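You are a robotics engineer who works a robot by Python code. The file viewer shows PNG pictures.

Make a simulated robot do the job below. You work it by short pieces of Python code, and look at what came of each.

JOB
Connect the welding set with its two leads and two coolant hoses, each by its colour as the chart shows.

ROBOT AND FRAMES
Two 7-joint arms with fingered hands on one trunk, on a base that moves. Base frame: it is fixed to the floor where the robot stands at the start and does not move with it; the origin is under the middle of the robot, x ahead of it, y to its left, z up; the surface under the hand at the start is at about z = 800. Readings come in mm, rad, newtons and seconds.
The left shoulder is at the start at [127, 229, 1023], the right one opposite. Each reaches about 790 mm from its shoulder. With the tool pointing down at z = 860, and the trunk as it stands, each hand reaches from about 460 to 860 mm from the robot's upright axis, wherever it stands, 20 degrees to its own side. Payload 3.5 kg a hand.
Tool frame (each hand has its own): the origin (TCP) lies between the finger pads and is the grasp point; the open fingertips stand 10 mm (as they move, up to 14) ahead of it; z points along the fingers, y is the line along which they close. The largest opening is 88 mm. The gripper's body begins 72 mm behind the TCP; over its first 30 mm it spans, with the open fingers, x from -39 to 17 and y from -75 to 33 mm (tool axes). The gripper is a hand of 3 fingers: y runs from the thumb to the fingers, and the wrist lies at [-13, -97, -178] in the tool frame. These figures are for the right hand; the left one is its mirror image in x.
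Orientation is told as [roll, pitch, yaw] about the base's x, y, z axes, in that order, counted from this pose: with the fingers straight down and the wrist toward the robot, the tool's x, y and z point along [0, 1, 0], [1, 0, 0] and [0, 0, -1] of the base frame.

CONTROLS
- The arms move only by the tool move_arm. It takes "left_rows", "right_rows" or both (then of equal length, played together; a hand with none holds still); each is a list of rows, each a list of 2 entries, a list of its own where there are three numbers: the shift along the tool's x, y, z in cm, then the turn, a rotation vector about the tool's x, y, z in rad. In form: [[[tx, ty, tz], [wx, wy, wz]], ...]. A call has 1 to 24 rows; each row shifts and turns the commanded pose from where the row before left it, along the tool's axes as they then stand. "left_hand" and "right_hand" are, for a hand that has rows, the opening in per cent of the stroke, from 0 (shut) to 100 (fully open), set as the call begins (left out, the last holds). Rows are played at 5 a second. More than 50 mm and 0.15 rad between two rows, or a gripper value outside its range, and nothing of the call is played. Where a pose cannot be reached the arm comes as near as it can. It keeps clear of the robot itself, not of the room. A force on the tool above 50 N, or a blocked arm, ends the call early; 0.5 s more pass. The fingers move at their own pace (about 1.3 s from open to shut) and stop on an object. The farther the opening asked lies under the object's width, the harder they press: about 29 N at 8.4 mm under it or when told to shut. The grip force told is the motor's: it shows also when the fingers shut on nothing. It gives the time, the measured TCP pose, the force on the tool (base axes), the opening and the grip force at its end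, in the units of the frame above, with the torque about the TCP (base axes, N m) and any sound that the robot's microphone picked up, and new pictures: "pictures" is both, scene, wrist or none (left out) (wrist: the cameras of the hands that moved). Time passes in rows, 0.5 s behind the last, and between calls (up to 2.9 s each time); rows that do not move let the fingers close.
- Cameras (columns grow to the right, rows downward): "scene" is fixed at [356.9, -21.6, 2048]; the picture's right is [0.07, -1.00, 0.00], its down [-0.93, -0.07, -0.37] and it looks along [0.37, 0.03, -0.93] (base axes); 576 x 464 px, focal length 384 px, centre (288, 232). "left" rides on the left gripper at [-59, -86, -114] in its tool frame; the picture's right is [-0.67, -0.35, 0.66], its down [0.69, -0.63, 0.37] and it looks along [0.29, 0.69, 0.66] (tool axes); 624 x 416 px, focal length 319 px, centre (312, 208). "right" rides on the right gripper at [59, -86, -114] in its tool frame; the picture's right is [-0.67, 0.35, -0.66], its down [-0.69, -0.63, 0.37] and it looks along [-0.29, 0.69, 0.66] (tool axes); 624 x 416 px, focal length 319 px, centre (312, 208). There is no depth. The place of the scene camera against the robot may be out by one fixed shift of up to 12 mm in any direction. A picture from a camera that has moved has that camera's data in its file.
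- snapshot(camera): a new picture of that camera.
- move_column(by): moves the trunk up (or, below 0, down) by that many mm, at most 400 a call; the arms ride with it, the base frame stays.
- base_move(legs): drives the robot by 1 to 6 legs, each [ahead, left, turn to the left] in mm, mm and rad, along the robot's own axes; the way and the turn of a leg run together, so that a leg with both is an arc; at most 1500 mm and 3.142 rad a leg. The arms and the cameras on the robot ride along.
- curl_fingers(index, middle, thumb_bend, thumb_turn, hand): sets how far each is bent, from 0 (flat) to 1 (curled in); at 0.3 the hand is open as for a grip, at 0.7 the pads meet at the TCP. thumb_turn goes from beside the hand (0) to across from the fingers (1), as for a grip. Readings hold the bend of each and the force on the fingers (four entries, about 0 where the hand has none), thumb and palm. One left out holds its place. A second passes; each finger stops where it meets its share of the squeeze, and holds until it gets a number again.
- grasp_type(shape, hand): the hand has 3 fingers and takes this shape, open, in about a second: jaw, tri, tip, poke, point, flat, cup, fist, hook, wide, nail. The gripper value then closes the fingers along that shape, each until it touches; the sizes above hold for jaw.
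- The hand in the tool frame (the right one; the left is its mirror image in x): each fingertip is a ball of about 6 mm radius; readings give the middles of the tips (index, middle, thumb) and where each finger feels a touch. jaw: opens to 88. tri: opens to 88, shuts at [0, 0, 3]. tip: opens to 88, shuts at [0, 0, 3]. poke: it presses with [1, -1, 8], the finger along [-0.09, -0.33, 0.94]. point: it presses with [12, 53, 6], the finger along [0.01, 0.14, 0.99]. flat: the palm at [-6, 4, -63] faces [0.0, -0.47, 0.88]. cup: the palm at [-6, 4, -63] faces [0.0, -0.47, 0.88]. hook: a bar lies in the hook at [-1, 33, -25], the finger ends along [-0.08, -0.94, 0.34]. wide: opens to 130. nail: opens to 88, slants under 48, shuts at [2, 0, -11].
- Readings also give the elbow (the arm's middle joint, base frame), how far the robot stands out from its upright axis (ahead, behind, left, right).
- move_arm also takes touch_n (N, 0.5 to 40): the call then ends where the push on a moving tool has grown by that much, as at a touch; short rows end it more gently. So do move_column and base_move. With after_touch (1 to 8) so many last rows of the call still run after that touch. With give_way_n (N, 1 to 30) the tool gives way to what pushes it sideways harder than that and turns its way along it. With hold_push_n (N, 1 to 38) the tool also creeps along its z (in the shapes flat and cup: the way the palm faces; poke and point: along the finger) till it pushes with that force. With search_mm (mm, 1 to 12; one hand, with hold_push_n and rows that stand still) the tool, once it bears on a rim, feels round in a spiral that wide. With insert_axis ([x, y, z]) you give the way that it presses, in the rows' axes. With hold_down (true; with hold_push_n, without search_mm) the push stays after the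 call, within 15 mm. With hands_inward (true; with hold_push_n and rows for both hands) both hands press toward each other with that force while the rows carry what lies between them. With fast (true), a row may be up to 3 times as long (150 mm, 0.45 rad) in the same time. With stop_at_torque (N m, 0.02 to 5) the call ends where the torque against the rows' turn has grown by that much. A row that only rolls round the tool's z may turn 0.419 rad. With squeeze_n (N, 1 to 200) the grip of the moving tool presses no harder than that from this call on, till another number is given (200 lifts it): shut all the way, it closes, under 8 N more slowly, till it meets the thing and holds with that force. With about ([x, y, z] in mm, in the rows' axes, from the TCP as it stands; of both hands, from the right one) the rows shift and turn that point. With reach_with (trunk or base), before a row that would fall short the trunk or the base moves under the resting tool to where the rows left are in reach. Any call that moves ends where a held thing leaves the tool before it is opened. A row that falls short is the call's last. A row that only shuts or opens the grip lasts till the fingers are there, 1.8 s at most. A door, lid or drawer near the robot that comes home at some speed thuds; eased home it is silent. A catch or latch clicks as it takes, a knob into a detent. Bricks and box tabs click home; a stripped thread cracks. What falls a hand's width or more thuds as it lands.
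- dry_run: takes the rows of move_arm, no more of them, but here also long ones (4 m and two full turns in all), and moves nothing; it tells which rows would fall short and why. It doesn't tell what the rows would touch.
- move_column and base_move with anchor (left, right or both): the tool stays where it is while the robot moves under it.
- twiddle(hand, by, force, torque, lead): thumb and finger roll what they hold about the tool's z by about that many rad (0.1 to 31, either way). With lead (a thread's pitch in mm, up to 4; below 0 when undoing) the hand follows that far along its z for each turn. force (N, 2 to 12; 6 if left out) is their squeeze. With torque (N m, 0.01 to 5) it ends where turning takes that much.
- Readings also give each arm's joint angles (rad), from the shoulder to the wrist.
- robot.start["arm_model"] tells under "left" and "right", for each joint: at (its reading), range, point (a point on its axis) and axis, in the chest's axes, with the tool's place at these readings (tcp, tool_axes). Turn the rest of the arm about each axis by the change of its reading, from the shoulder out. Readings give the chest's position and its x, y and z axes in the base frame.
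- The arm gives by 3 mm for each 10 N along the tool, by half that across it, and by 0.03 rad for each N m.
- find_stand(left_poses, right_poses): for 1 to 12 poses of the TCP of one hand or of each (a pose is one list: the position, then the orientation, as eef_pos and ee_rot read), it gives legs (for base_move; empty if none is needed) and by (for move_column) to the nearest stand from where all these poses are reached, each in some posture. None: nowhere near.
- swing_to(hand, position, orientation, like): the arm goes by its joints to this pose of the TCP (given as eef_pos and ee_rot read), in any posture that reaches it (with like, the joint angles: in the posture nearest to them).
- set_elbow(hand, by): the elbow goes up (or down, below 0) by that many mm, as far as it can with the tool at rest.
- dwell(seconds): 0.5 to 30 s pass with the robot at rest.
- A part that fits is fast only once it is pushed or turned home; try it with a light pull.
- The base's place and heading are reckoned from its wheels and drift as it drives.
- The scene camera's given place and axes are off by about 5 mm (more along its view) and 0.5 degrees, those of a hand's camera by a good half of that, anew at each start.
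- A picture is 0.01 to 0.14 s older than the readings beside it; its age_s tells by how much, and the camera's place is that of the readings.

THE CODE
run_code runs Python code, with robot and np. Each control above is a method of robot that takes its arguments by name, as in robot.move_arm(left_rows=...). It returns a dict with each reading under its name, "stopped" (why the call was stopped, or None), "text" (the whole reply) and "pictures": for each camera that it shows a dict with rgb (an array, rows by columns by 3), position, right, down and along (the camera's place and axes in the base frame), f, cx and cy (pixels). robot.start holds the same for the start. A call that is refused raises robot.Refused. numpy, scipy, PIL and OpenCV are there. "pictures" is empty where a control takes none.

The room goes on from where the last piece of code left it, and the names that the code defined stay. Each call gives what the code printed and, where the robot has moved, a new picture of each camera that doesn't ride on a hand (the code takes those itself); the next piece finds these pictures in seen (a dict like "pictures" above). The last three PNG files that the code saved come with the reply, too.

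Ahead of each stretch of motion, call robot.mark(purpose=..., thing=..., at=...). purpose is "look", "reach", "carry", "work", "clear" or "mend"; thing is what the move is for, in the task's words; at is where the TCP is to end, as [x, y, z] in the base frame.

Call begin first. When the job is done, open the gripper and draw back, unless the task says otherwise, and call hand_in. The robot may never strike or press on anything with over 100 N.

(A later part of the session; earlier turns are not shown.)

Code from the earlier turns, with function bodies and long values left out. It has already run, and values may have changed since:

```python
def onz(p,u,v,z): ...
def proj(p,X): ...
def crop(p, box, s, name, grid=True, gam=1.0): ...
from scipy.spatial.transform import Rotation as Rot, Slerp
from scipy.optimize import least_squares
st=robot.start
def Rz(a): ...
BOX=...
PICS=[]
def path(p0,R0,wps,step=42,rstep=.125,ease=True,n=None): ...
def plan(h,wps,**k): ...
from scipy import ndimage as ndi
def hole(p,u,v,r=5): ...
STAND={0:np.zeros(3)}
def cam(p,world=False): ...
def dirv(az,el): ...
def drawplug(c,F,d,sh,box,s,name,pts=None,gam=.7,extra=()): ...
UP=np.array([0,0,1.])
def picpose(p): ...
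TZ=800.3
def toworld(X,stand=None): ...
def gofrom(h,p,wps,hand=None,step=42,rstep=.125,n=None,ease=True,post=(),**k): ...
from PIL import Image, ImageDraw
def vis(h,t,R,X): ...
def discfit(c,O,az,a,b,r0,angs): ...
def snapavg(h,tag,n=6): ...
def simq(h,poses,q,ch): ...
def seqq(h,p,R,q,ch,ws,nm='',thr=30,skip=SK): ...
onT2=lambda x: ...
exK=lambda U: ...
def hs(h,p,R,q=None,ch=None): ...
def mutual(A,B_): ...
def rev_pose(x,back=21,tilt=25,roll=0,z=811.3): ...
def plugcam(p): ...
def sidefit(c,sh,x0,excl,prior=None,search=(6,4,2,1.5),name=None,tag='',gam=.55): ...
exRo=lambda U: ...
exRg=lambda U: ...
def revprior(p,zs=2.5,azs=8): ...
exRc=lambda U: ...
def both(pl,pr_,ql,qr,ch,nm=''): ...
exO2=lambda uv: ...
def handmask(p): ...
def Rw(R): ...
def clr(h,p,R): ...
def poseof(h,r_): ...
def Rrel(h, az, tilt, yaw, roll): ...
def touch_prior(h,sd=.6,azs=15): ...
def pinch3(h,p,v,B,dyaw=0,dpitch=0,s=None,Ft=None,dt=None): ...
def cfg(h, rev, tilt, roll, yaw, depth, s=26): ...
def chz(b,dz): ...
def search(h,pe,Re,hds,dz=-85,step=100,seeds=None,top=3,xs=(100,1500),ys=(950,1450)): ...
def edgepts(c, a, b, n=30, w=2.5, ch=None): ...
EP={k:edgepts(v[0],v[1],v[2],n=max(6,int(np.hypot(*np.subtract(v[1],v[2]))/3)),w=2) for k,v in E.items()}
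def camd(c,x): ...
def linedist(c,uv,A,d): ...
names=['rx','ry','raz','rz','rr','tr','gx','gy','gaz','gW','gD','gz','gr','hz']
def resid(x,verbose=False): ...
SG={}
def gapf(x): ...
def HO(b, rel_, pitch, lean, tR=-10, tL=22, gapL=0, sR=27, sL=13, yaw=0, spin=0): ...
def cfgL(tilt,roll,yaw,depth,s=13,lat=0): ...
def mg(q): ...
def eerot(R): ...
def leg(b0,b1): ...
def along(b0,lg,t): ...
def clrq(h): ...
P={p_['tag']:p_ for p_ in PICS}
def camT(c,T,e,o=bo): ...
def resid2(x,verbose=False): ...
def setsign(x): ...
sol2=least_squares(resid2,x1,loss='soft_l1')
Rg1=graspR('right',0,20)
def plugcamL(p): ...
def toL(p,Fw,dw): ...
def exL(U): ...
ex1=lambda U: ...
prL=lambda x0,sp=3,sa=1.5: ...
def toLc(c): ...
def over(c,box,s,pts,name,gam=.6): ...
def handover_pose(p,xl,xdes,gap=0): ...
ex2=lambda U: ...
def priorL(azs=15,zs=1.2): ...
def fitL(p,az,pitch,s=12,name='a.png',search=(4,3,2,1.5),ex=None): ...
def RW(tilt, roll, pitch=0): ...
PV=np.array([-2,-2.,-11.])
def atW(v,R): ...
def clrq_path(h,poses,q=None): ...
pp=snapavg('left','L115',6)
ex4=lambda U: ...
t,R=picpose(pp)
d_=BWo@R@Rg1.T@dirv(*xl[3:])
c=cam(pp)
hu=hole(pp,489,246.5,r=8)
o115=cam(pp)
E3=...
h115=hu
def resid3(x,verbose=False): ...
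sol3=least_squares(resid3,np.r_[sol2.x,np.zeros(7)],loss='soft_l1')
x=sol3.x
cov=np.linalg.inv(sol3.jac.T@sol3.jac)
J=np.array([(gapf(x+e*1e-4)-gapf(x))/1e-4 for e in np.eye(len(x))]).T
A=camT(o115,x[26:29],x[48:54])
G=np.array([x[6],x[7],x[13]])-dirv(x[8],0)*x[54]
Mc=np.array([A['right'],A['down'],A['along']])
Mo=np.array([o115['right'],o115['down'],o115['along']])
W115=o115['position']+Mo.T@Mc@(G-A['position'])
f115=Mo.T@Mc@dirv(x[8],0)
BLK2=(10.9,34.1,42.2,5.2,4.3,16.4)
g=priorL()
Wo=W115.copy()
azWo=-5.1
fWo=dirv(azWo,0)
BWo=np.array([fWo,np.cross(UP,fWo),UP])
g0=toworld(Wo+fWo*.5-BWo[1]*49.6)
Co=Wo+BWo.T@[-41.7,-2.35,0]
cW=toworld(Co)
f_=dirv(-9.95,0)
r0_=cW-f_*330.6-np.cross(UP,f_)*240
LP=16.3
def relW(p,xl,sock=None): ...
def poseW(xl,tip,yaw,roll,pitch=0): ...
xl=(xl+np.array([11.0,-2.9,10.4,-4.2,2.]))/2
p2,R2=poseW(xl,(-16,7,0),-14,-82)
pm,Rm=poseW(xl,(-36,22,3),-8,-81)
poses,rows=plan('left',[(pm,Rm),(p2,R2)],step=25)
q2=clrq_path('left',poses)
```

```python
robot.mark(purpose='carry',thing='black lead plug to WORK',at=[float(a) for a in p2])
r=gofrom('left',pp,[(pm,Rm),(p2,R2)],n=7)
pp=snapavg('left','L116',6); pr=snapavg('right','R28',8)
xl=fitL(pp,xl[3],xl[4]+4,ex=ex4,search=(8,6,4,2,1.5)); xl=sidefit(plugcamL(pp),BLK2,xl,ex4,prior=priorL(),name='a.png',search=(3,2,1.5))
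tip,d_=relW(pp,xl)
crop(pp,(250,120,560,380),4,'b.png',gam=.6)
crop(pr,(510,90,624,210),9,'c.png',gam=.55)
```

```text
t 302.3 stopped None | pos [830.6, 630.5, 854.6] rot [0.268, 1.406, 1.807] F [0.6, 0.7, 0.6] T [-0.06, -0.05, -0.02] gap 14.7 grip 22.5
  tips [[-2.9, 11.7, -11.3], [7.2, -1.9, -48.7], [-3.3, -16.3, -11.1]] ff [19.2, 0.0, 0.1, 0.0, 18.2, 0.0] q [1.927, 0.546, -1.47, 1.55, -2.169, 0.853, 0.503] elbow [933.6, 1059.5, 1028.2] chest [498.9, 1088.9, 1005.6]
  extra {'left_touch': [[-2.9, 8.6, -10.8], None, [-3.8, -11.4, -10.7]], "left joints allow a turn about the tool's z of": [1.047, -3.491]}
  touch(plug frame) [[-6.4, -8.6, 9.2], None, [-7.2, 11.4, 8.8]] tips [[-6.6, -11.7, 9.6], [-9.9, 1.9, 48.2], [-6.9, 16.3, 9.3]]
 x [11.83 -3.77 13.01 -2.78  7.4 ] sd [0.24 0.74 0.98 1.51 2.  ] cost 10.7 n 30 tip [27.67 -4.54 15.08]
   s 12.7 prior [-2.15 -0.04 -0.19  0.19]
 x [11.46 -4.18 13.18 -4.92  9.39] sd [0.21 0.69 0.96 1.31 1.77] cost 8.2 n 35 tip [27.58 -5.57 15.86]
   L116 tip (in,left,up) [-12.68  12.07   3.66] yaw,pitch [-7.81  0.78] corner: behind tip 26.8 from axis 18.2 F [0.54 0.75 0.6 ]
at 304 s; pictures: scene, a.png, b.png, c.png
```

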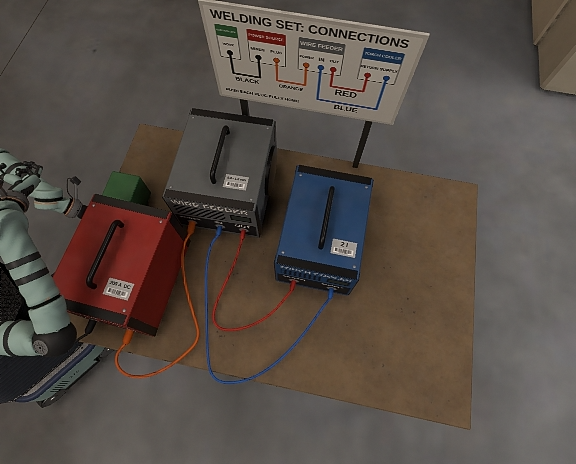

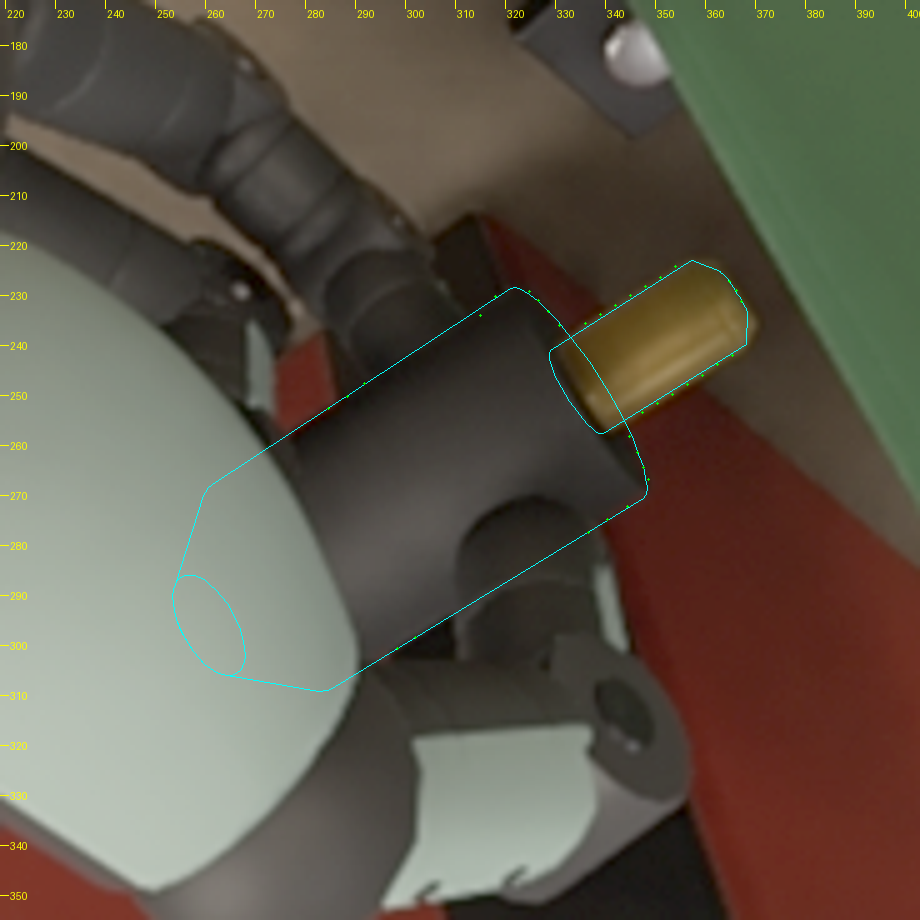

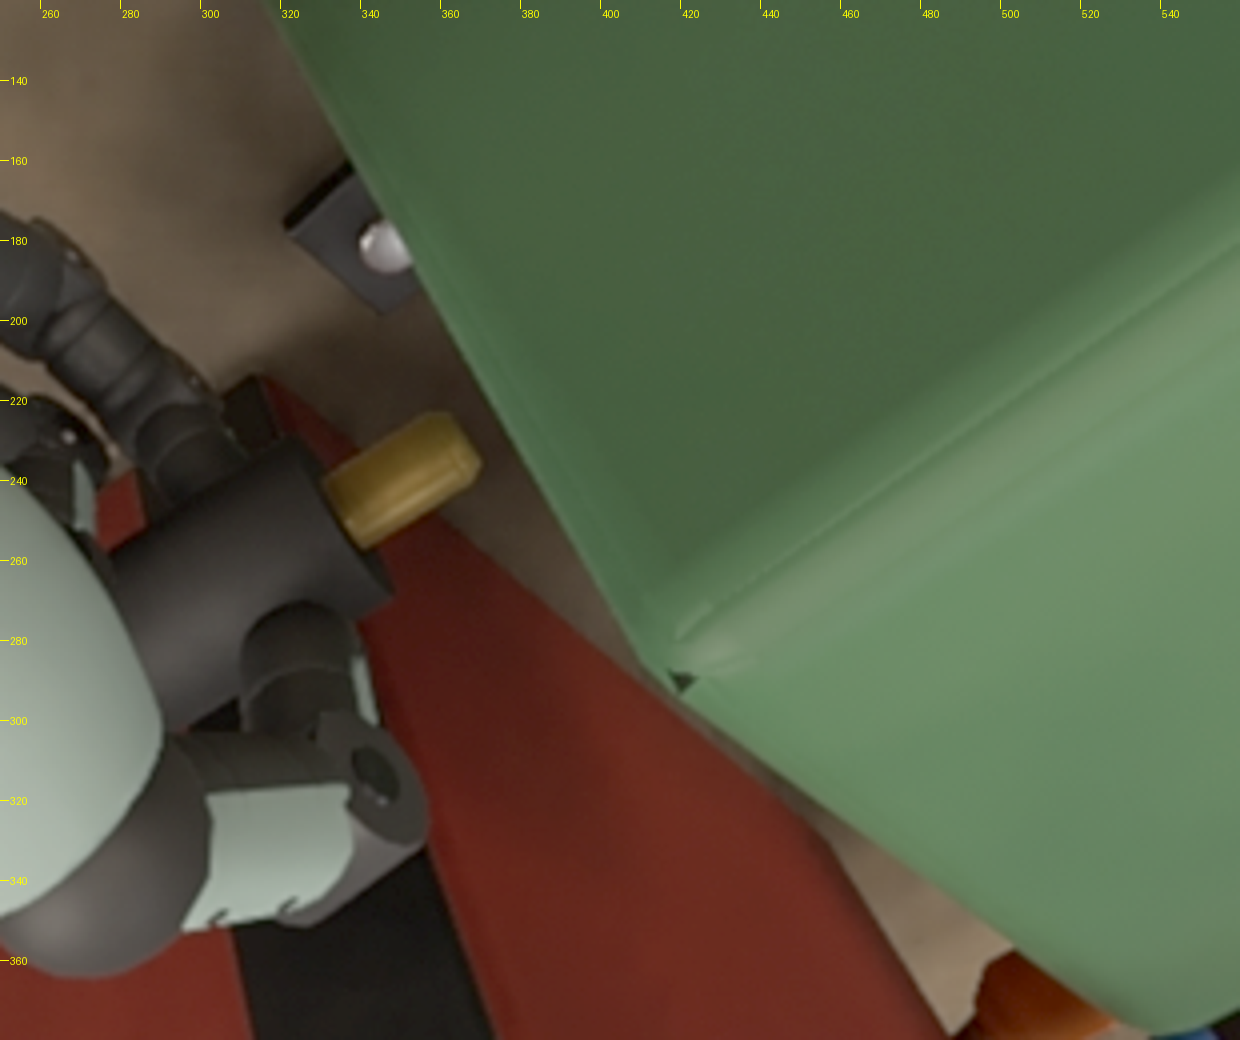

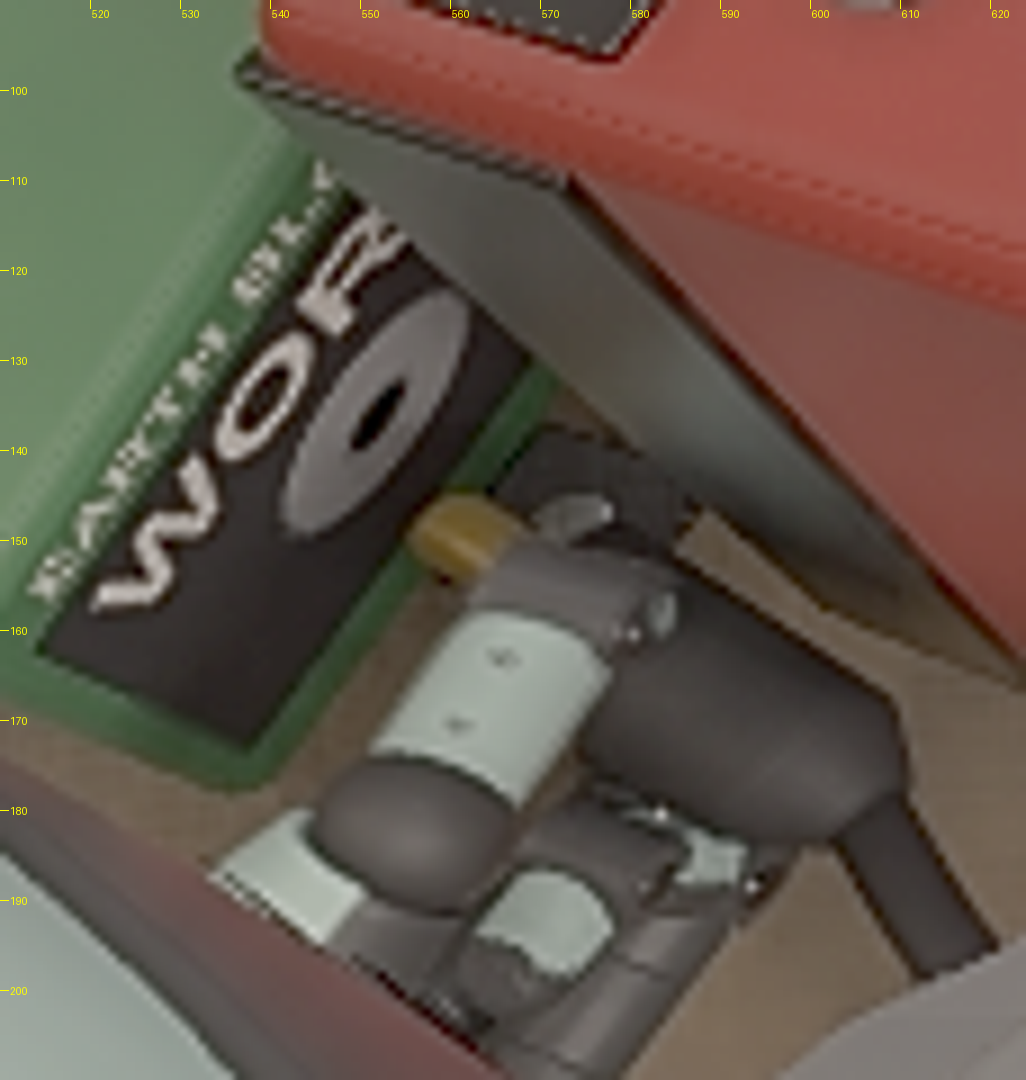

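```python
def toS(c): return dict(c,position=BWo@(c['position']-Wo),right=BWo@c['right'],down=BWo@c['down'],along=BWo@c['along'])
gr_,gW_,gD_,gz_,tz_=5.7,99.1,98.9,919.8-855.0,TZ-855.0; ex_=np.eye(3)
GE={'FLv':([.46+gr_,gW_/2-gr_,0],2,(tz_+8,gz_-8)),'Ft':([.46+gr_,0,gz_-gr_],1,(-42,42)),'Rt':([0,-gW_/2+gr_,gz_-gr_],0,(9,90)),'Lb':([0,gW_/2-gr_,tz_+gr_],0,(9,90)),'Bt':([.46+gD_-gr_,0,gz_-gr_],1,(-42,42)),'Fb':([.46+gr_,0,tz_+gr_],1,(14,42)),'FRv':([.46+gr_,-gW_/2+gr_,0],2,(tz_+8,gz_-8)),'BLv':([.46+gD_-gr_,gW_/2-gr_,0],2,(tz_+8,gz_-8))}
def regcam(p,keys,holer=None,sp=1.2,sa=4,excl=None,verbose=True):
    c=toS(cam(p)); e=np.zeros(6); ctr=np.array([49.,0,5])
    for w in (5,2.5):
        cc=camd(c,e); obs=[]
        for k in keys:
            A,ax,(a,b)=GE[k]; A=np.array(A); d=ex_[ax]; n=np.cross(A-cc['position'],d); n/=np.linalg.norm(n); n*=np.sign(n@(A-ctr))
            U=np.array([proj(cc,A+d*s+n*gr_) for s in np.linspace(a,b,25)]); m=(U[:,0]>6)&(U[:,0]<618)&(U[:,1]>6)&(U[:,1]<410)
            if excl is not None: m&=~excl(U)
            if m.sum()<4: continue
            U=U[m]; pts=edgepts(c,U[0],U[-1],n=len(U),w=w,ch=(-1,1,0)); obs.append((k,pts,A,d,np.sign(linedist(cc,pts,ctr,d).mean())))
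        hu=hole(p,*proj(cc,np.zeros(3)),r=holer) if holer else None
        def f(e):
            cc=camd(c,e); rr=[(linedist(cc,pts,A,d)*sg-gr_)/.3/np.sqrt(max(1,len(pts)/4)) for k,pts,A,d,sg in obs]
            if hu is not None: rr.append((proj(cc,np.zeros(3))-hu)/.12)
            return np.r_[np.concatenate(rr),e[:3]/sp,e[3:]/sa]
        s=least_squares(f,e,loss='soft_l1'); e=s.x
    cc=camd(c,e)
    if verbose: print('  reg',p['tag'],e,{k:round(float(np.median(linedist(cc,pts,A,d)*sg-gr_)),2) for k,pts,A,d,sg in obs},None if hu is None else (proj(cc,np.zeros(3))-hu))
    return cc
def plugmodel(c,sh,x,behind):
    r,Lc,L,rt,rp,Lp=sh
    def pj(X):
        q=X-c['position']; z_=q@c['along']; return np.stack([c['cx']+c['f']*(q@c['right'])/z_,c['cy']+c['f']*(q@c['down'])/z_],-1)
    F=x[:3]; d=dirv(x[3],x[4]); w=c['position']-F; wa=w@d; a=w-wa*d; D=np.linalg.norm(a); a/=D; b=np.cross(d,a)
    pt=lambda s,rr,t:F-np.outer(s,d)+(rr*np.cos(t))[:,None]*a+(rr*np.sin(t))[:,None]*b
    out=[]; t0=np.arccos(r/D); tp=np.arccos(rp/D); k=(r-rt)/(L-Lc); t1=np.arccos(np.clip((r+k*(Lc+wa))/D,-1,1))
    for sg in(1,-1):
        s=np.linspace(1.5,Lc-1,16); out.append((pt(s,r+0*s,sg*t0+0*s),pt(s+.1,r+0*s,sg*t0+0*s),s))
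        s=np.linspace(Lc+1,L-2,4); out.append((pt(s,r-k*(s-Lc),sg*t1+0*s),pt(s+.1,r-k*(s+.1-Lc),sg*t1+0*s),s))
        s=np.linspace(-Lp+3,-3,7); out.append((pt(s,rp+0*s,sg*tp+0*s),pt(s+.1,rp+0*s,sg*tp+0*s),s))
        t=sg*np.linspace(.6,1.15,4)+(0 if behind else np.pi); out.append((pt(0*t,r+0*t,t),pt(0*t,r+0*t,t+.01),0*t))
    u=np.array([-1.,0,1.]); T=F+d*(Lp+abs(wa-Lp)/D*2.2)+np.outer(u,b); out.append((T,T+b*.1,-Lp+0*u))
    U=np.vstack([pj(o[0]) for o in out]); T=np.vstack([pj(o[1]) for o in out])-U; T/=np.linalg.norm(T,axis=1)[:,None]
    return U,np.stack([-T[:,1],T[:,0]],1),np.vstack([o[0] for o in out]),np.concatenate([o[2] for o in out])
def multifit(cams,excls,sh,x0,prior,search=(4,3,2,1.5),names=('a.png','b.png'),sig=(.7,.4)):
    imgs=[ndi.gaussian_filter(c['rgb'].astype(float)**.6,(.5,.5,0)) for c in cams]; x=np.array(x0,float)
    for sr0 in search:
        ob=[]
        for j,(c,img,excl) in enumerate(zip(cams,imgs,excls)):
            sr=sr0*(1 if j==0 else .75); behind=(c['position']-x[:3])@dirv(x[3],x[4])<0
            U,N,X3,S=plugmodel(c,sh,x,behind); ts=np.arange(-sr,sr+.01,.25); Q=U[:,None]+ts[None,:,None]*N[:,None]
            smp=lambda Q:np.stack([ndi.map_coordinates(img[...,k],[Q[...,1]-.5,Q[...,0]-.5],order=2) for k in range(3)],-1)
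            g=np.linalg.norm(smp(Q+.6*N[:,None])-smp(Q-.6*N[:,None]),axis=-1); i=g.argmax(1); n=np.arange(len(U))
            ok=(i>0)&(i<len(ts)-1)&(g.max(1)>.45)&~excl(U,X3,S); i=np.clip(i,1,len(ts)-2)
            off=ts[i]+.125*(g[n,i-1]-g[n,i+1])/np.minimum(g[n,i-1]-2*g[n,i]+g[n,i+1],-1e-6); ob.append((c,behind,U+np.clip(off,-sr,sr)[:,None]*N,N,ok,sig[j]))
        f=lambda x:np.concatenate([(((plugmodel(c,sh,x,bh)[0]-E)*N).sum(1)/sg)[ok] for c,bh,E,N,ok,sg in ob]+[prior(x)])
        s=least_squares(f,x,loss='soft_l1',jac='3-point'); x=s.x
    d=dirv(x[3],x[4]); tip=x[:3]+d*sh[5]; cv=np.array([-41.7,-2.35])-tip[:2]; dh=d[:2]/np.linalg.norm(d[:2])
    print('  tip',tip,'yaw,pitch',x[3:],'sd',np.sqrt(np.diag(np.linalg.inv(s.jac.T@s.jac))),'cost',round(s.cost,1),[int(o[4].sum()) for o in ob],'corner: behind tip',round(-cv@dh,1),'from axis',round(-(dh[0]*cv[1]-dh[1]*cv[0]),1))
    for (c,bh,E,N,ok,sg),nm,w in zip(ob,names,(85,42)):
        m=proj(c,x[:3]-d*12).astype(int); m[0]=min(m[0],624-w); drawplug(c,x[:3],d,sh,(m[0]-w,m[1]-w,m[0]+w,m[1]+w),int(480/w),nm,E[ok],gam=.55)
    return x
def stateW(pp,pr,xg=None,search=(4,3,2,1.5)):
    cl=regcam(pp,['FLv','Ft','Rt','Lb'],excl=lambda U:(U[:,0]<372)&(U[:,1]>215)); cr=regcam(pr,['Rt','Bt','Lb'],holer=HOLER,sp=3,sa=6,excl=lambda U:(U[:,0]>532)|(U[:,1]>150+(U[:,0]-480)*.45))
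    tc=plugcamL(pp); Q=np.array([cl['right'],cl['down'],cl['along']]).T@np.array([tc['right'],tc['down'],tc['along']]); P2S=lambda X:cl['position']+Q@(X-tc['position'])
    g=priorL(); mid=P2S(g.mid); ay=Q[:,1]
    if xg is None: d=Q@dirv(*xl[3:]); xg=np.r_[P2S(xl[:3]),np.degrees([np.arctan2(d[1],d[0]),np.arcsin(d[2])])]
    def prior(x):
        d=dirv(x[3],x[4]); v=x[:3]+d*((mid-x[:3])@d)-mid; return np.array([v@ay/1.,v@np.cross(d,ay)/2.,x[4]/10])
    th=P2S(np.array([-5,-40.,17])); ut=proj(cr,th); ut2=proj(cr,P2S(np.array([-18,-42.,46])))
    def exr(U,X,S):
        v=ut2-ut; t_=np.clip((U-ut)@v/(v@v),0,2); return (np.linalg.norm(U-ut-t_[:,None]*v,axis=1)<11)|(X[:,0]>-.8)|((S>5)&(S<27)&((X-mid)[:,1]>0))|(S==0)
    exl=lambda U,X,S:ex4(U)|(X[:,0]>.46-(cl['position'][0]-.46)*(49-X[:,1])/max(cl['position'][1]-49,1)-1)
    x=multifit([cl,cr],[exl,exr],BLK2,xg,prior,search=search); d=dirv(*x[3:])
    dl=Q.T@d; xl_=np.r_[Q.T@(x[:3]-cl['position'])+tc['position'],np.degrees([np.arctan2(dl[1],dl[0]),np.arcsin(dl[2])])]
    print('  in hand',xl_,'s',round((x[:3]-mid)@d,1),'pinch',mid,'prior',prior(x),'F',BWo@np.array(st.get('left_mean force',st['left_wrist_force'])))
    return x,xl_,mid
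HOLER=3
xs,xl,mid=stateW(pp,pr)
```

```text
reg L116 [ 0.39  0.1   0.24  0.02  0.17 -0.42] {'FLv': 0.02, 'Ft': 0.01, 'Rt': 0.02, 'Lb': -0.0} None
  reg R28 [-0.38 -1.01 -0.26  2.21 -0.42 -3.78] {'Rt': -0.04, 'Bt': 0.02} [-0.04  0.04]
  tip [-12.52   9.12   1.11] yaw,pitch [-13.29  -3.87] sd [0.1  0.12 0.17 0.28 0.52] cost 16.1 [34, 34] corner: behind tip 25.8 from axis 17.9
  in hand [12.06 -2.98 11.55 -1.05  3.34] s 12.8 pinch [-40.76  16.57   2.08] prior [-1.1  -0.31 -0.39] F [0.54 0.75 0.6 ]
at 304 s; pictures: a.png, b.png
```

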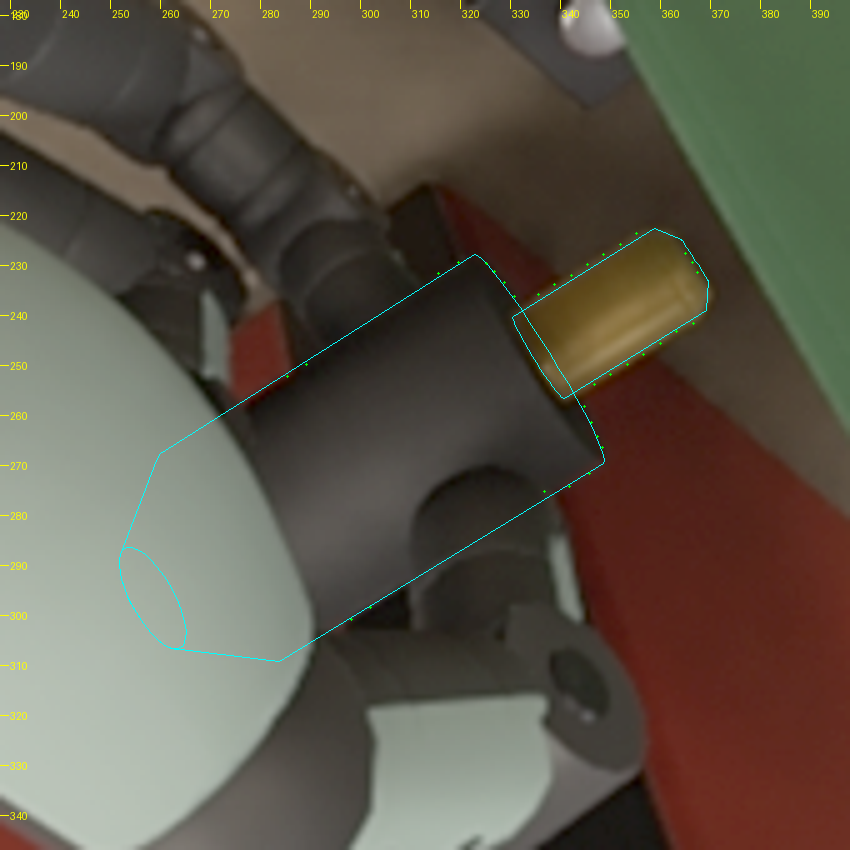

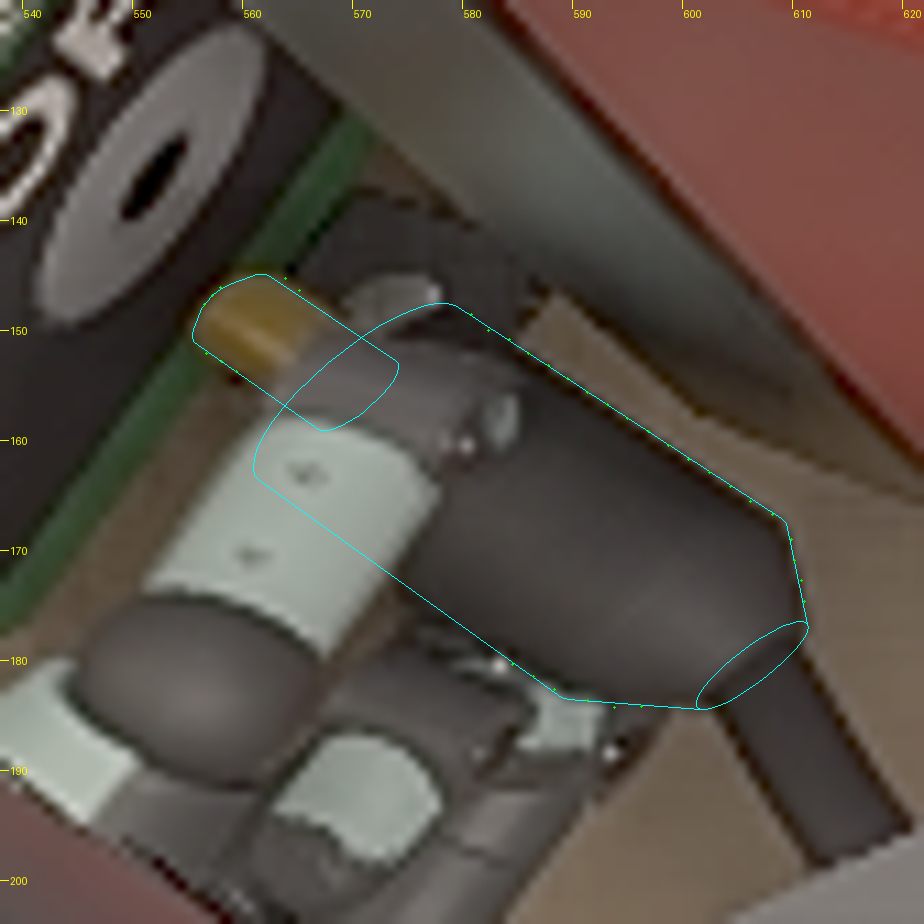

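```python
def moveW(p,xs,tip,yaw=None,pitch=None):
    t,R=picpose(p); yaw=xs[3] if yaw is None else yaw; pitch=xs[4] if pitch is None else pitch
    d0=BWo.T@dirv(*xs[3:]); d1=BWo.T@dirv(yaw,pitch); ax=np.cross(d0,d1); n=np.linalg.norm(ax); Q=np.eye(3) if n<1e-6 else Rot.from_rotvec(ax/n*np.arcsin(n)).as_matrix()
    T0=Wo+BWo.T@xs[:3]+d0*BLK2[5]; T1=Wo+BWo.T@np.array(tip,float); return T1+Q@(t-T0),Q@R
p2,R2=moveW(pp,xs,(-3,1.0,0),-14,-.5); clrq_path('left',[(p2,R2)])
robot.mark(purpose='carry',thing='black lead plug to WORK',at=[float(a) for a in p2])
r=gofrom('left',pp,[(p2,R2)],n=3,touch_n=4)
pp=snapavg('left','L117',6); pr=snapavg('right','R29',8)
xs,xl,mid=stateW(pp,pr)
```

```text
err 0.0 q [ 1.92  0.52 -1.49  1.49 -2.19  0.82  0.46] elbow [ 931. 1050. 1024.] {'fing': (10, 'red'), 'thumb': (6, 'red'), 'palm': (31, 'green'), 'flange': (50, 'green'), 'cam': (52, 'green')} mutual [149]
t 304.9 stopped None | pos [835.9, 623.6, 850.3] rot [-0.056, 1.424, 1.477] F [-1.2, 0.2, -0.3] T [-0.07, 0.0, -0.03] gap 14.8 grip 21.9
  tips [[-3.6, 12.1, -9.9], [7.2, -1.9, -48.7], [-2.9, -16.4, -11.9]] ff [21.3, 0.1, 0.0, 0.0, 20.0, 0.0] q [1.925, 0.525, -1.487, 1.508, -2.201, 0.836, 0.483] elbow [928.3, 1048.6, 1031.8] chest [498.8, 1088.9, 1005.6]
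  extra {'left_touch': [[-2.4, 8.9, -9.8], None, [-2.9, -12.0, -10.7]], "left joints allow a turn about the tool's z of": [0.873, -3.491]}
  touch(plug frame) [[-5.6, -8.9, 8.4], None, [-6.4, 12.0, 9.1]] tips [[-6.8, -12.1, 8.1], [-9.9, 1.9, 48.2], [-6.8, 16.4, 10.2]]
  reg L117 [ 1.02  1.14  1.04  0.17 -1.04 -0.31] {'FLv': 0.01, 'Ft': 0.02, 'Rt': -0.04, 'Lb': -0.02} None
  reg R29 [-0.37 -1.08 -0.29  2.73 -0.5  -4.25] {'Rt': -0.08, 'Bt': 0.07} [-0.05  0.04]
  tip [-4.66  0.57  0.07] yaw,pitch [-14.76   1.61] sd [0.11 0.15 0.25 0.32 0.72] cost 13.2 [16, 34] corner: behind tip 35.1 from axis 12.3
  in hand [11.55 -3.52 11.42 -3.56  2.65] s 12.5 pinch [-32.5    8.17  -1.81] prior [-1.1  -0.05  0.16] F [-1.21  0.09 -0.3 ]
at 305 s; pictures: scene, a.png, b.png
```

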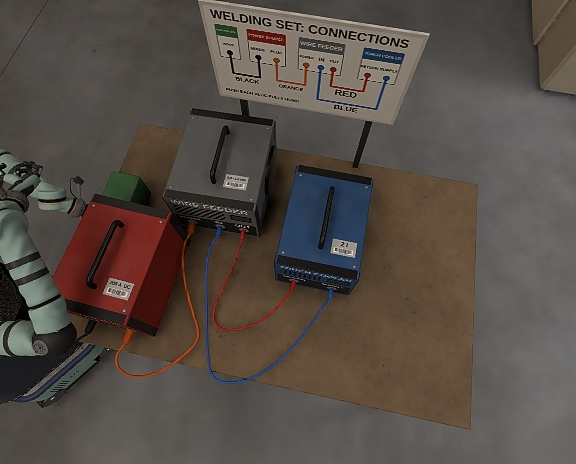

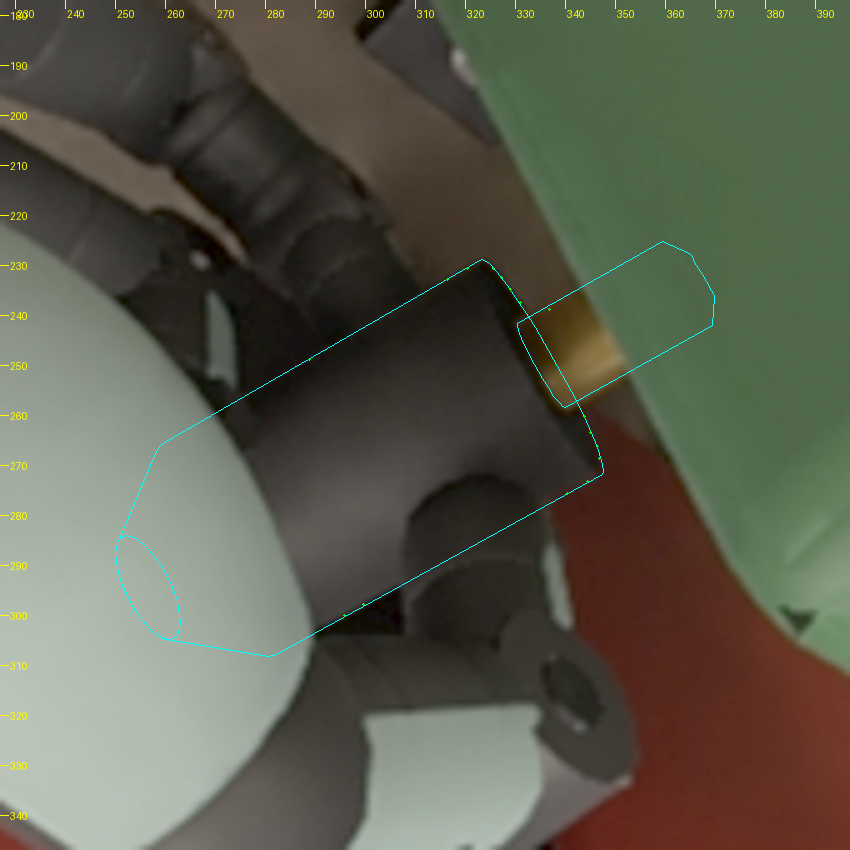

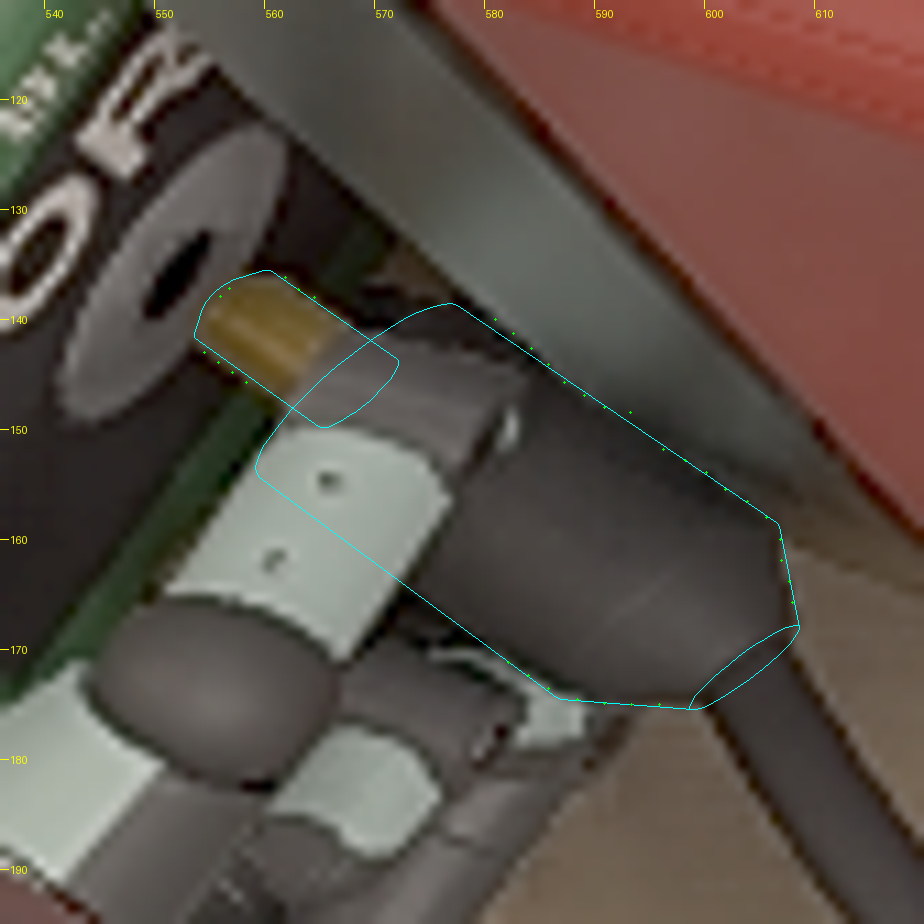

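```python
w1=moveW(pp,xs,(1,0,0),-13.5,.5); w2=moveW(pp,xs,(8.5,-.8,0),-11.5,0)
robot.mark(purpose='work',thing='black lead plug into WORK',at=[float(a) for a in w2[0]])
r=gofrom('left',pp,[w1,w2],n=6,ease=False,touch_n=5)
pp=snapavg('left','L118',6); pr=snapavg('right','R30',8)
HOLER=None
cr_keep=regcam(P['R29'] if 'R29' in P else [a for a in PICS if a['tag']=='R29'][0],['Rt','Bt','Lb'],holer=3,sp=3,sa=6,excl=lambda U:(U[:,0]>532)|(U[:,1]>150+(U[:,0]-480)*.45))
R29=[a for a in PICS if a['tag']=='R29'][0]
def imshift(a,b,box=(432,45,535,150)):
    A=ndi.gaussian_filter(a['rgb'].astype(float)[...,1]-a['rgb'].astype(float)[...,0],1.2); B_=ndi.gaussian_filter(b['rgb'].astype(float)[...,1]-b['rgb'].astype(float)[...,0],1.2)
    yy,xx=np.mgrid[box[1]:box[3],box[0]:box[2]]; m=yy<140+(xx-470)*.42; yy=yy[m]; xx=xx[m]
    return least_squares(lambda s:ndi.map_coordinates(B_,[yy+s[1],xx+s[0]],order=1)*s[2]+s[3]-A[yy,xx],[0,0,1,0.]).x[:2]
_regcam=regcam
def regcam(p,keys,holer=None,**k):
    if p['h']=='right' and holer is None:
        s=imshift(R29,p); print('  right picture shift',s); return dict(cr_keep,rgb=p['rgb'],cx=cr_keep['cx']+s[0],cy=cr_keep['cy']+s[1])
    return _regcam(p,keys,holer,**k)
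xs,xl,mid=stateW(pp,pr)
```

```text
t 306.7 stopped stopped in row 6 (left hand): the force on the tool changed by as much as was asked; the commanded pose now lies on the row's line, as far along as the tool got | pos [845.8, 619.2, 852.6] rot [0.115, 1.418, 1.686] F [-1.8, 2.9, 0.6] T [-0.07, -0.01, -0.01] gap 14.8 grip 22.0
  tips [[-3.2, 12.1, -11.1], [7.2, -1.9, -48.7], [-2.9, -16.4, -11.9]] ff [21.5, 0.5, 0.0, 0.1, 20.2, 0.0] q [1.923, 0.518, -1.477, 1.475, -2.182, 0.846, 0.49] elbow [926.4, 1051.2, 1025.6] chest [498.7, 1089.2, 1005.6]
  extra {'left_touch': [[-3.4, 8.6, -11.1], [11.0, 5.0, -25.4], [-3.0, -11.3, -10.9]], "left joints allow a turn about the tool's z of": [1.047, -3.491], 'stopped in row 6 (left hand)': "the force on the tool changed by as much as was asked; the commanded pose now lies on the row's line, as far along as the tool got"}
  touch(plug frame) [[-7.0, -8.6, 9.3], [1.6, -5.0, 27.6], [-6.5, 11.3, 9.2]] tips [[-6.8, -12.1, 9.3], [-9.9, 1.9, 48.2], [-6.8, 16.4, 10.2]]
  reg R29 [-0.37 -1.08 -0.29  2.73 -0.5  -4.25] {'Rt': -0.08, 'Bt': 0.07} [-0.05  0.04]
  reg L118 [ 1.13  0.22  0.5  -0.17 -0.3   0.35] {'FLv': 0.03, 'Ft': 0.01, 'Rt': -0.0, 'Lb': -0.02} None
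  right picture shift [ 0.1  -0.16]
  tip [ 2.83 -3.21 -3.05] yaw,pitch [-16.15  -4.23] sd [0.34 0.27 1.1  0.61 2.73] cost 17.3 [5, 26] corner: behind tip 43.0 from axis 11.6
  in hand [11.08 -1.39  9.17  0.23 -1.52] s 12.1 pinch [-23.8    6.71  -0.56] prior [ 0.11 -1.08 -0.42] F [-2.05  2.73  0.6 ]
at 307 s; pictures: scene, a.png, b.png
```

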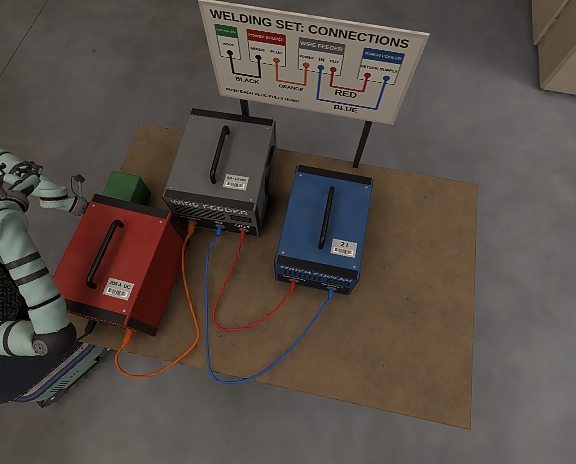

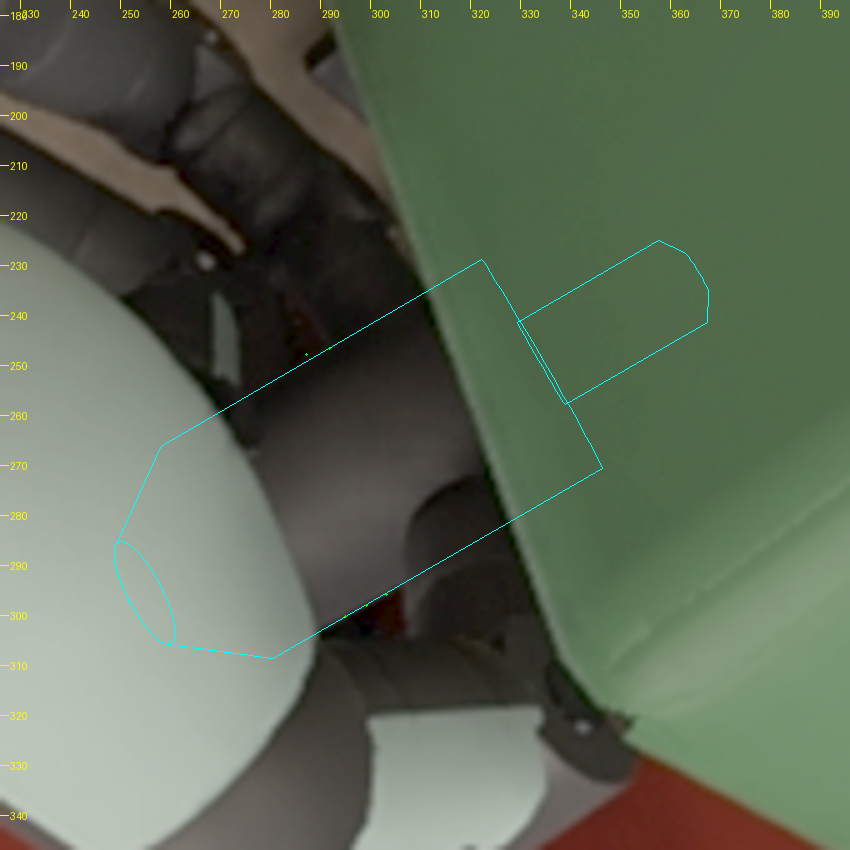

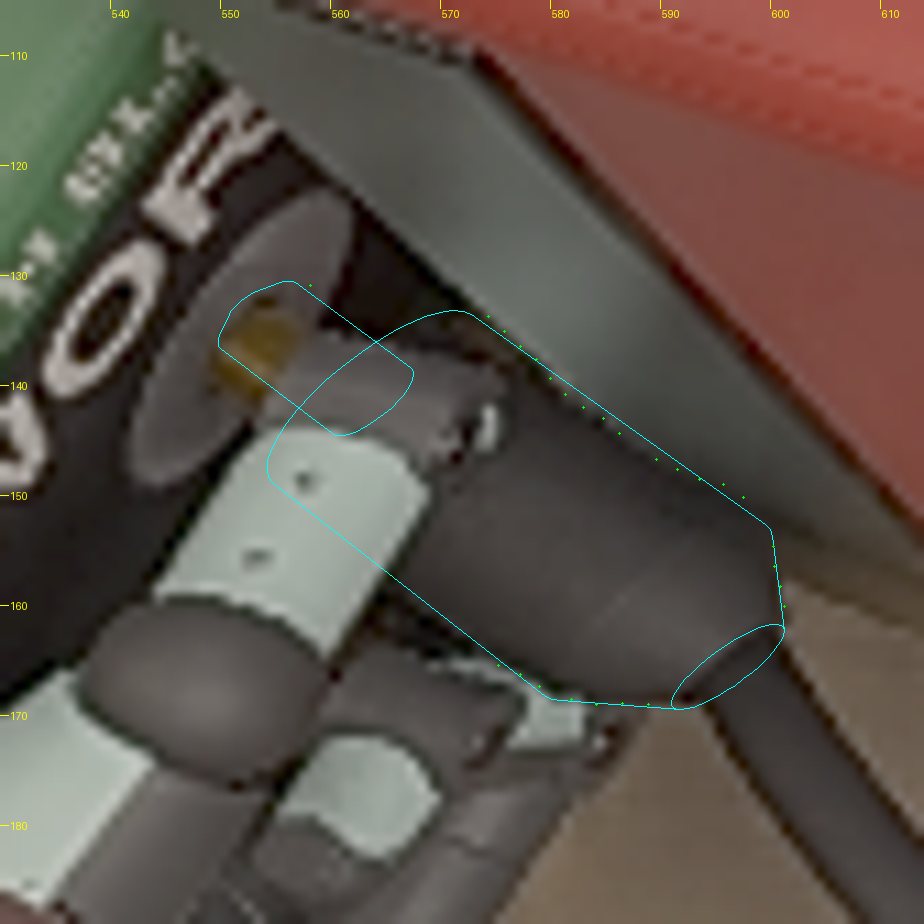

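```python
def topview(pr,name,z0=0,ext=(-70,12,-22,32),res=.09,gam=.45,marks=(),lo=0,hi=130):
    s=imshift(R29,pr); c=dict(cr_keep,cx=cr_keep['cx']+s[0],cy=cr_keep['cy']+s[1])
    X,Y=np.meshgrid(np.arange(ext[0],ext[1],res),np.arange(ext[3],ext[2],-res)); Pq=np.stack([X,Y,X*0+z0],-1)-c['position']; zz=Pq@c['along']; u=c['cx']+c['f']*(Pq@c['right'])/zz; v=c['cy']+c['f']*(Pq@c['down'])/zz
    im=np.stack([ndi.map_coordinates(pr['rgb'][...,k].astype(float),[v-.5,u-.5],order=3) for k in range(3)],-1)
    I=Image.fromarray((255*((im-lo)/(hi-lo)).clip(0,1)**gam).astype(np.uint8)); D=ImageDraw.Draw(I); px=lambda a:((a[0]-ext[0])/res,(ext[3]-a[1])/res)
    for a in range(-70,12,10): D.text((px((a,0))[0],0),'|%d'%a,fill='yellow')
    for a in range(-20,32,10): D.text((0,px((0,a))[1]-5),'-%d'%a,fill='yellow')
    D.line([px((-70,0)),px((0,0))],fill='cyan'); D.line([px((-70,-1.3)),px((-41.7,-2.35)),px((-41.7,-22))],fill='red'); D.line([px((0,-22)),px((0,32))],fill='cyan')
    for m in marks: D.line([px(a) for a in m],fill='lime')
    if name: I.save(name)
    return np.array(I)
prA=R29
Image.fromarray(np.vstack([topview(prA,None),topview(pr,None)])).save('a.png')
```

```text
at 307 s; pictures: a.png
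```

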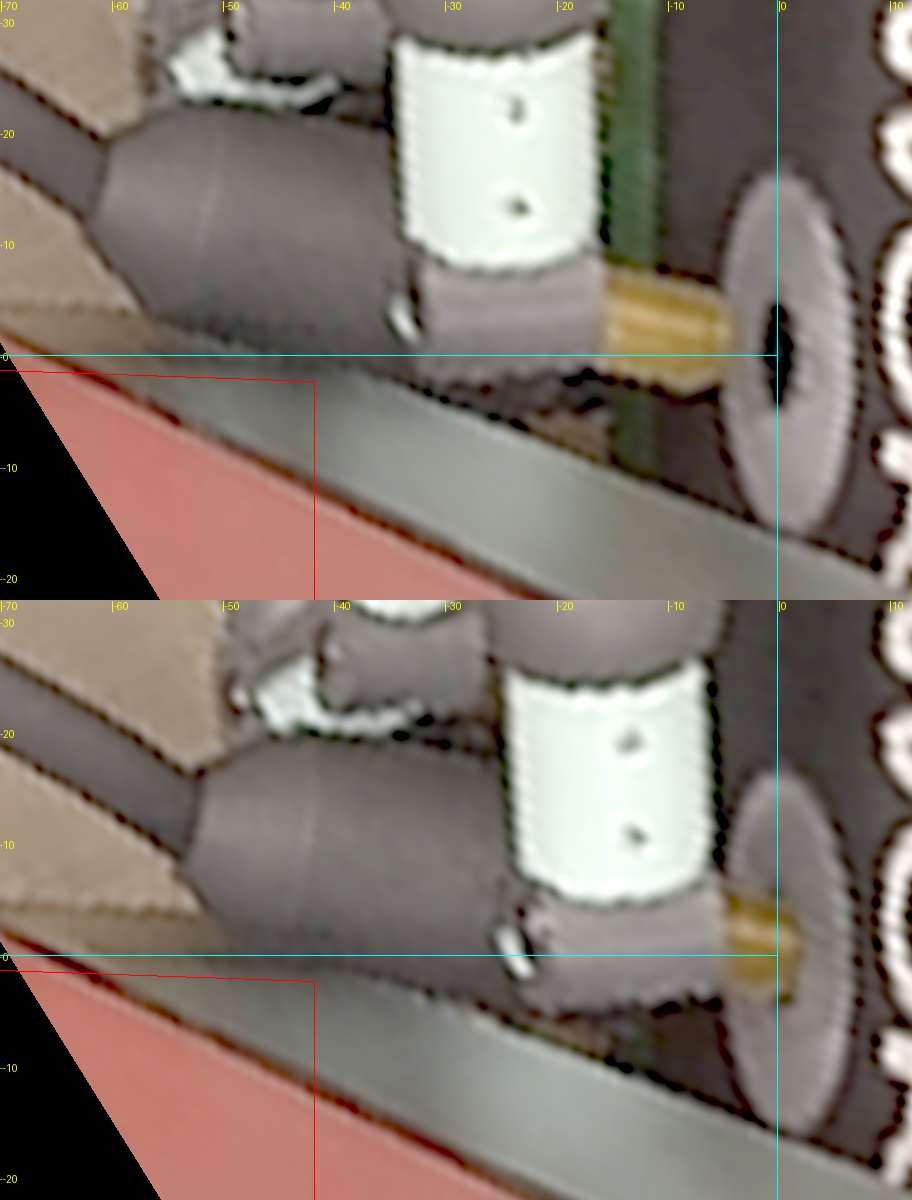

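```python
def stepW(v,dyaw=0,dpitch=0,n=4,tag=None,**k):
    global pp,pr
    t,R=picpose(pp); piv=t+R@PV; Q=Rot.from_rotvec(np.radians(UP*dyaw-BWo[1]*dpitch)).as_matrix(); p2=piv+Q@(t-piv)+BWo.T@np.array(v,float)
    r=gofrom('left',pp,[(p2,Q@R)],n=n,ease=False,**k)
    prev=pr; pp=snapavg('left','L%d'%tag,6); pr=snapavg('right','R%d'%(tag-88),8)
    cl=regcam(pp,['FLv','Ft','Rt','Lb'],excl=lambda U:(U[:,0]<372)&(U[:,1]>290)|(U[:,0]<270),verbose=False)
    tc=plugcamL(pp); Q=np.array([cl['right'],cl['down'],cl['along']]).T@np.array([tc['right'],tc['down'],tc['along']]); mid=cl['position']+Q@(priorL().mid-tc['position'])
    print('  pinch',mid,'F',BWo@np.array(st.get('left_mean force',st['left_wrist_force'])),'heard',r.get('heard'))
    Image.fromarray(np.vstack([topview(prev,None),topview(pr,None)])).save('a.png'); crop(pp,(220,170,420,370),4,'b.png',gam=.5)
    return r
r=stepW((7.5,-1.0,0),n=5,tag=119,touch_n=12)
```

```text
t 308.1 stopped None | pos [849.0, 619.8, 851.7] rot [0.115, 1.417, 1.684] F [-11.4, 3.1, 0.9] T [-0.04, 0.04, 0.14] gap 15.3 grip 21.6
  tips [[-2.1, 11.1, -11.0], [7.2, -1.9, -48.7], [-1.4, -15.3, -11.9]] ff [22.6, 0.0, 0.0, 0.0, 18.5, 0.1] q [1.918, 0.522, -1.475, 1.464, -2.166, 0.84, 0.468] elbow [929.1, 1049.3, 1025.5] chest [498.7, 1090.4, 1005.4]
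  extra {'left_touch': [[-0.7, 8.6, -10.4], None, [-2.5, -11.9, -11.0]], "left joints allow a turn about the tool's z of": [1.047, -3.491]}
  touch(plug frame) [[-4.2, -8.6, 9.5], None, [-6.1, 11.9, 9.5]] tips [[-5.7, -11.1, 9.6], [-9.9, 1.9, 48.2], [-5.4, 15.3, 10.7]]
  pinch [-22.4    6.02  -0.35] F [-11.63   2.07   0.9 ] heard None
at 308 s; pictures: scene, a.png, b.png
```

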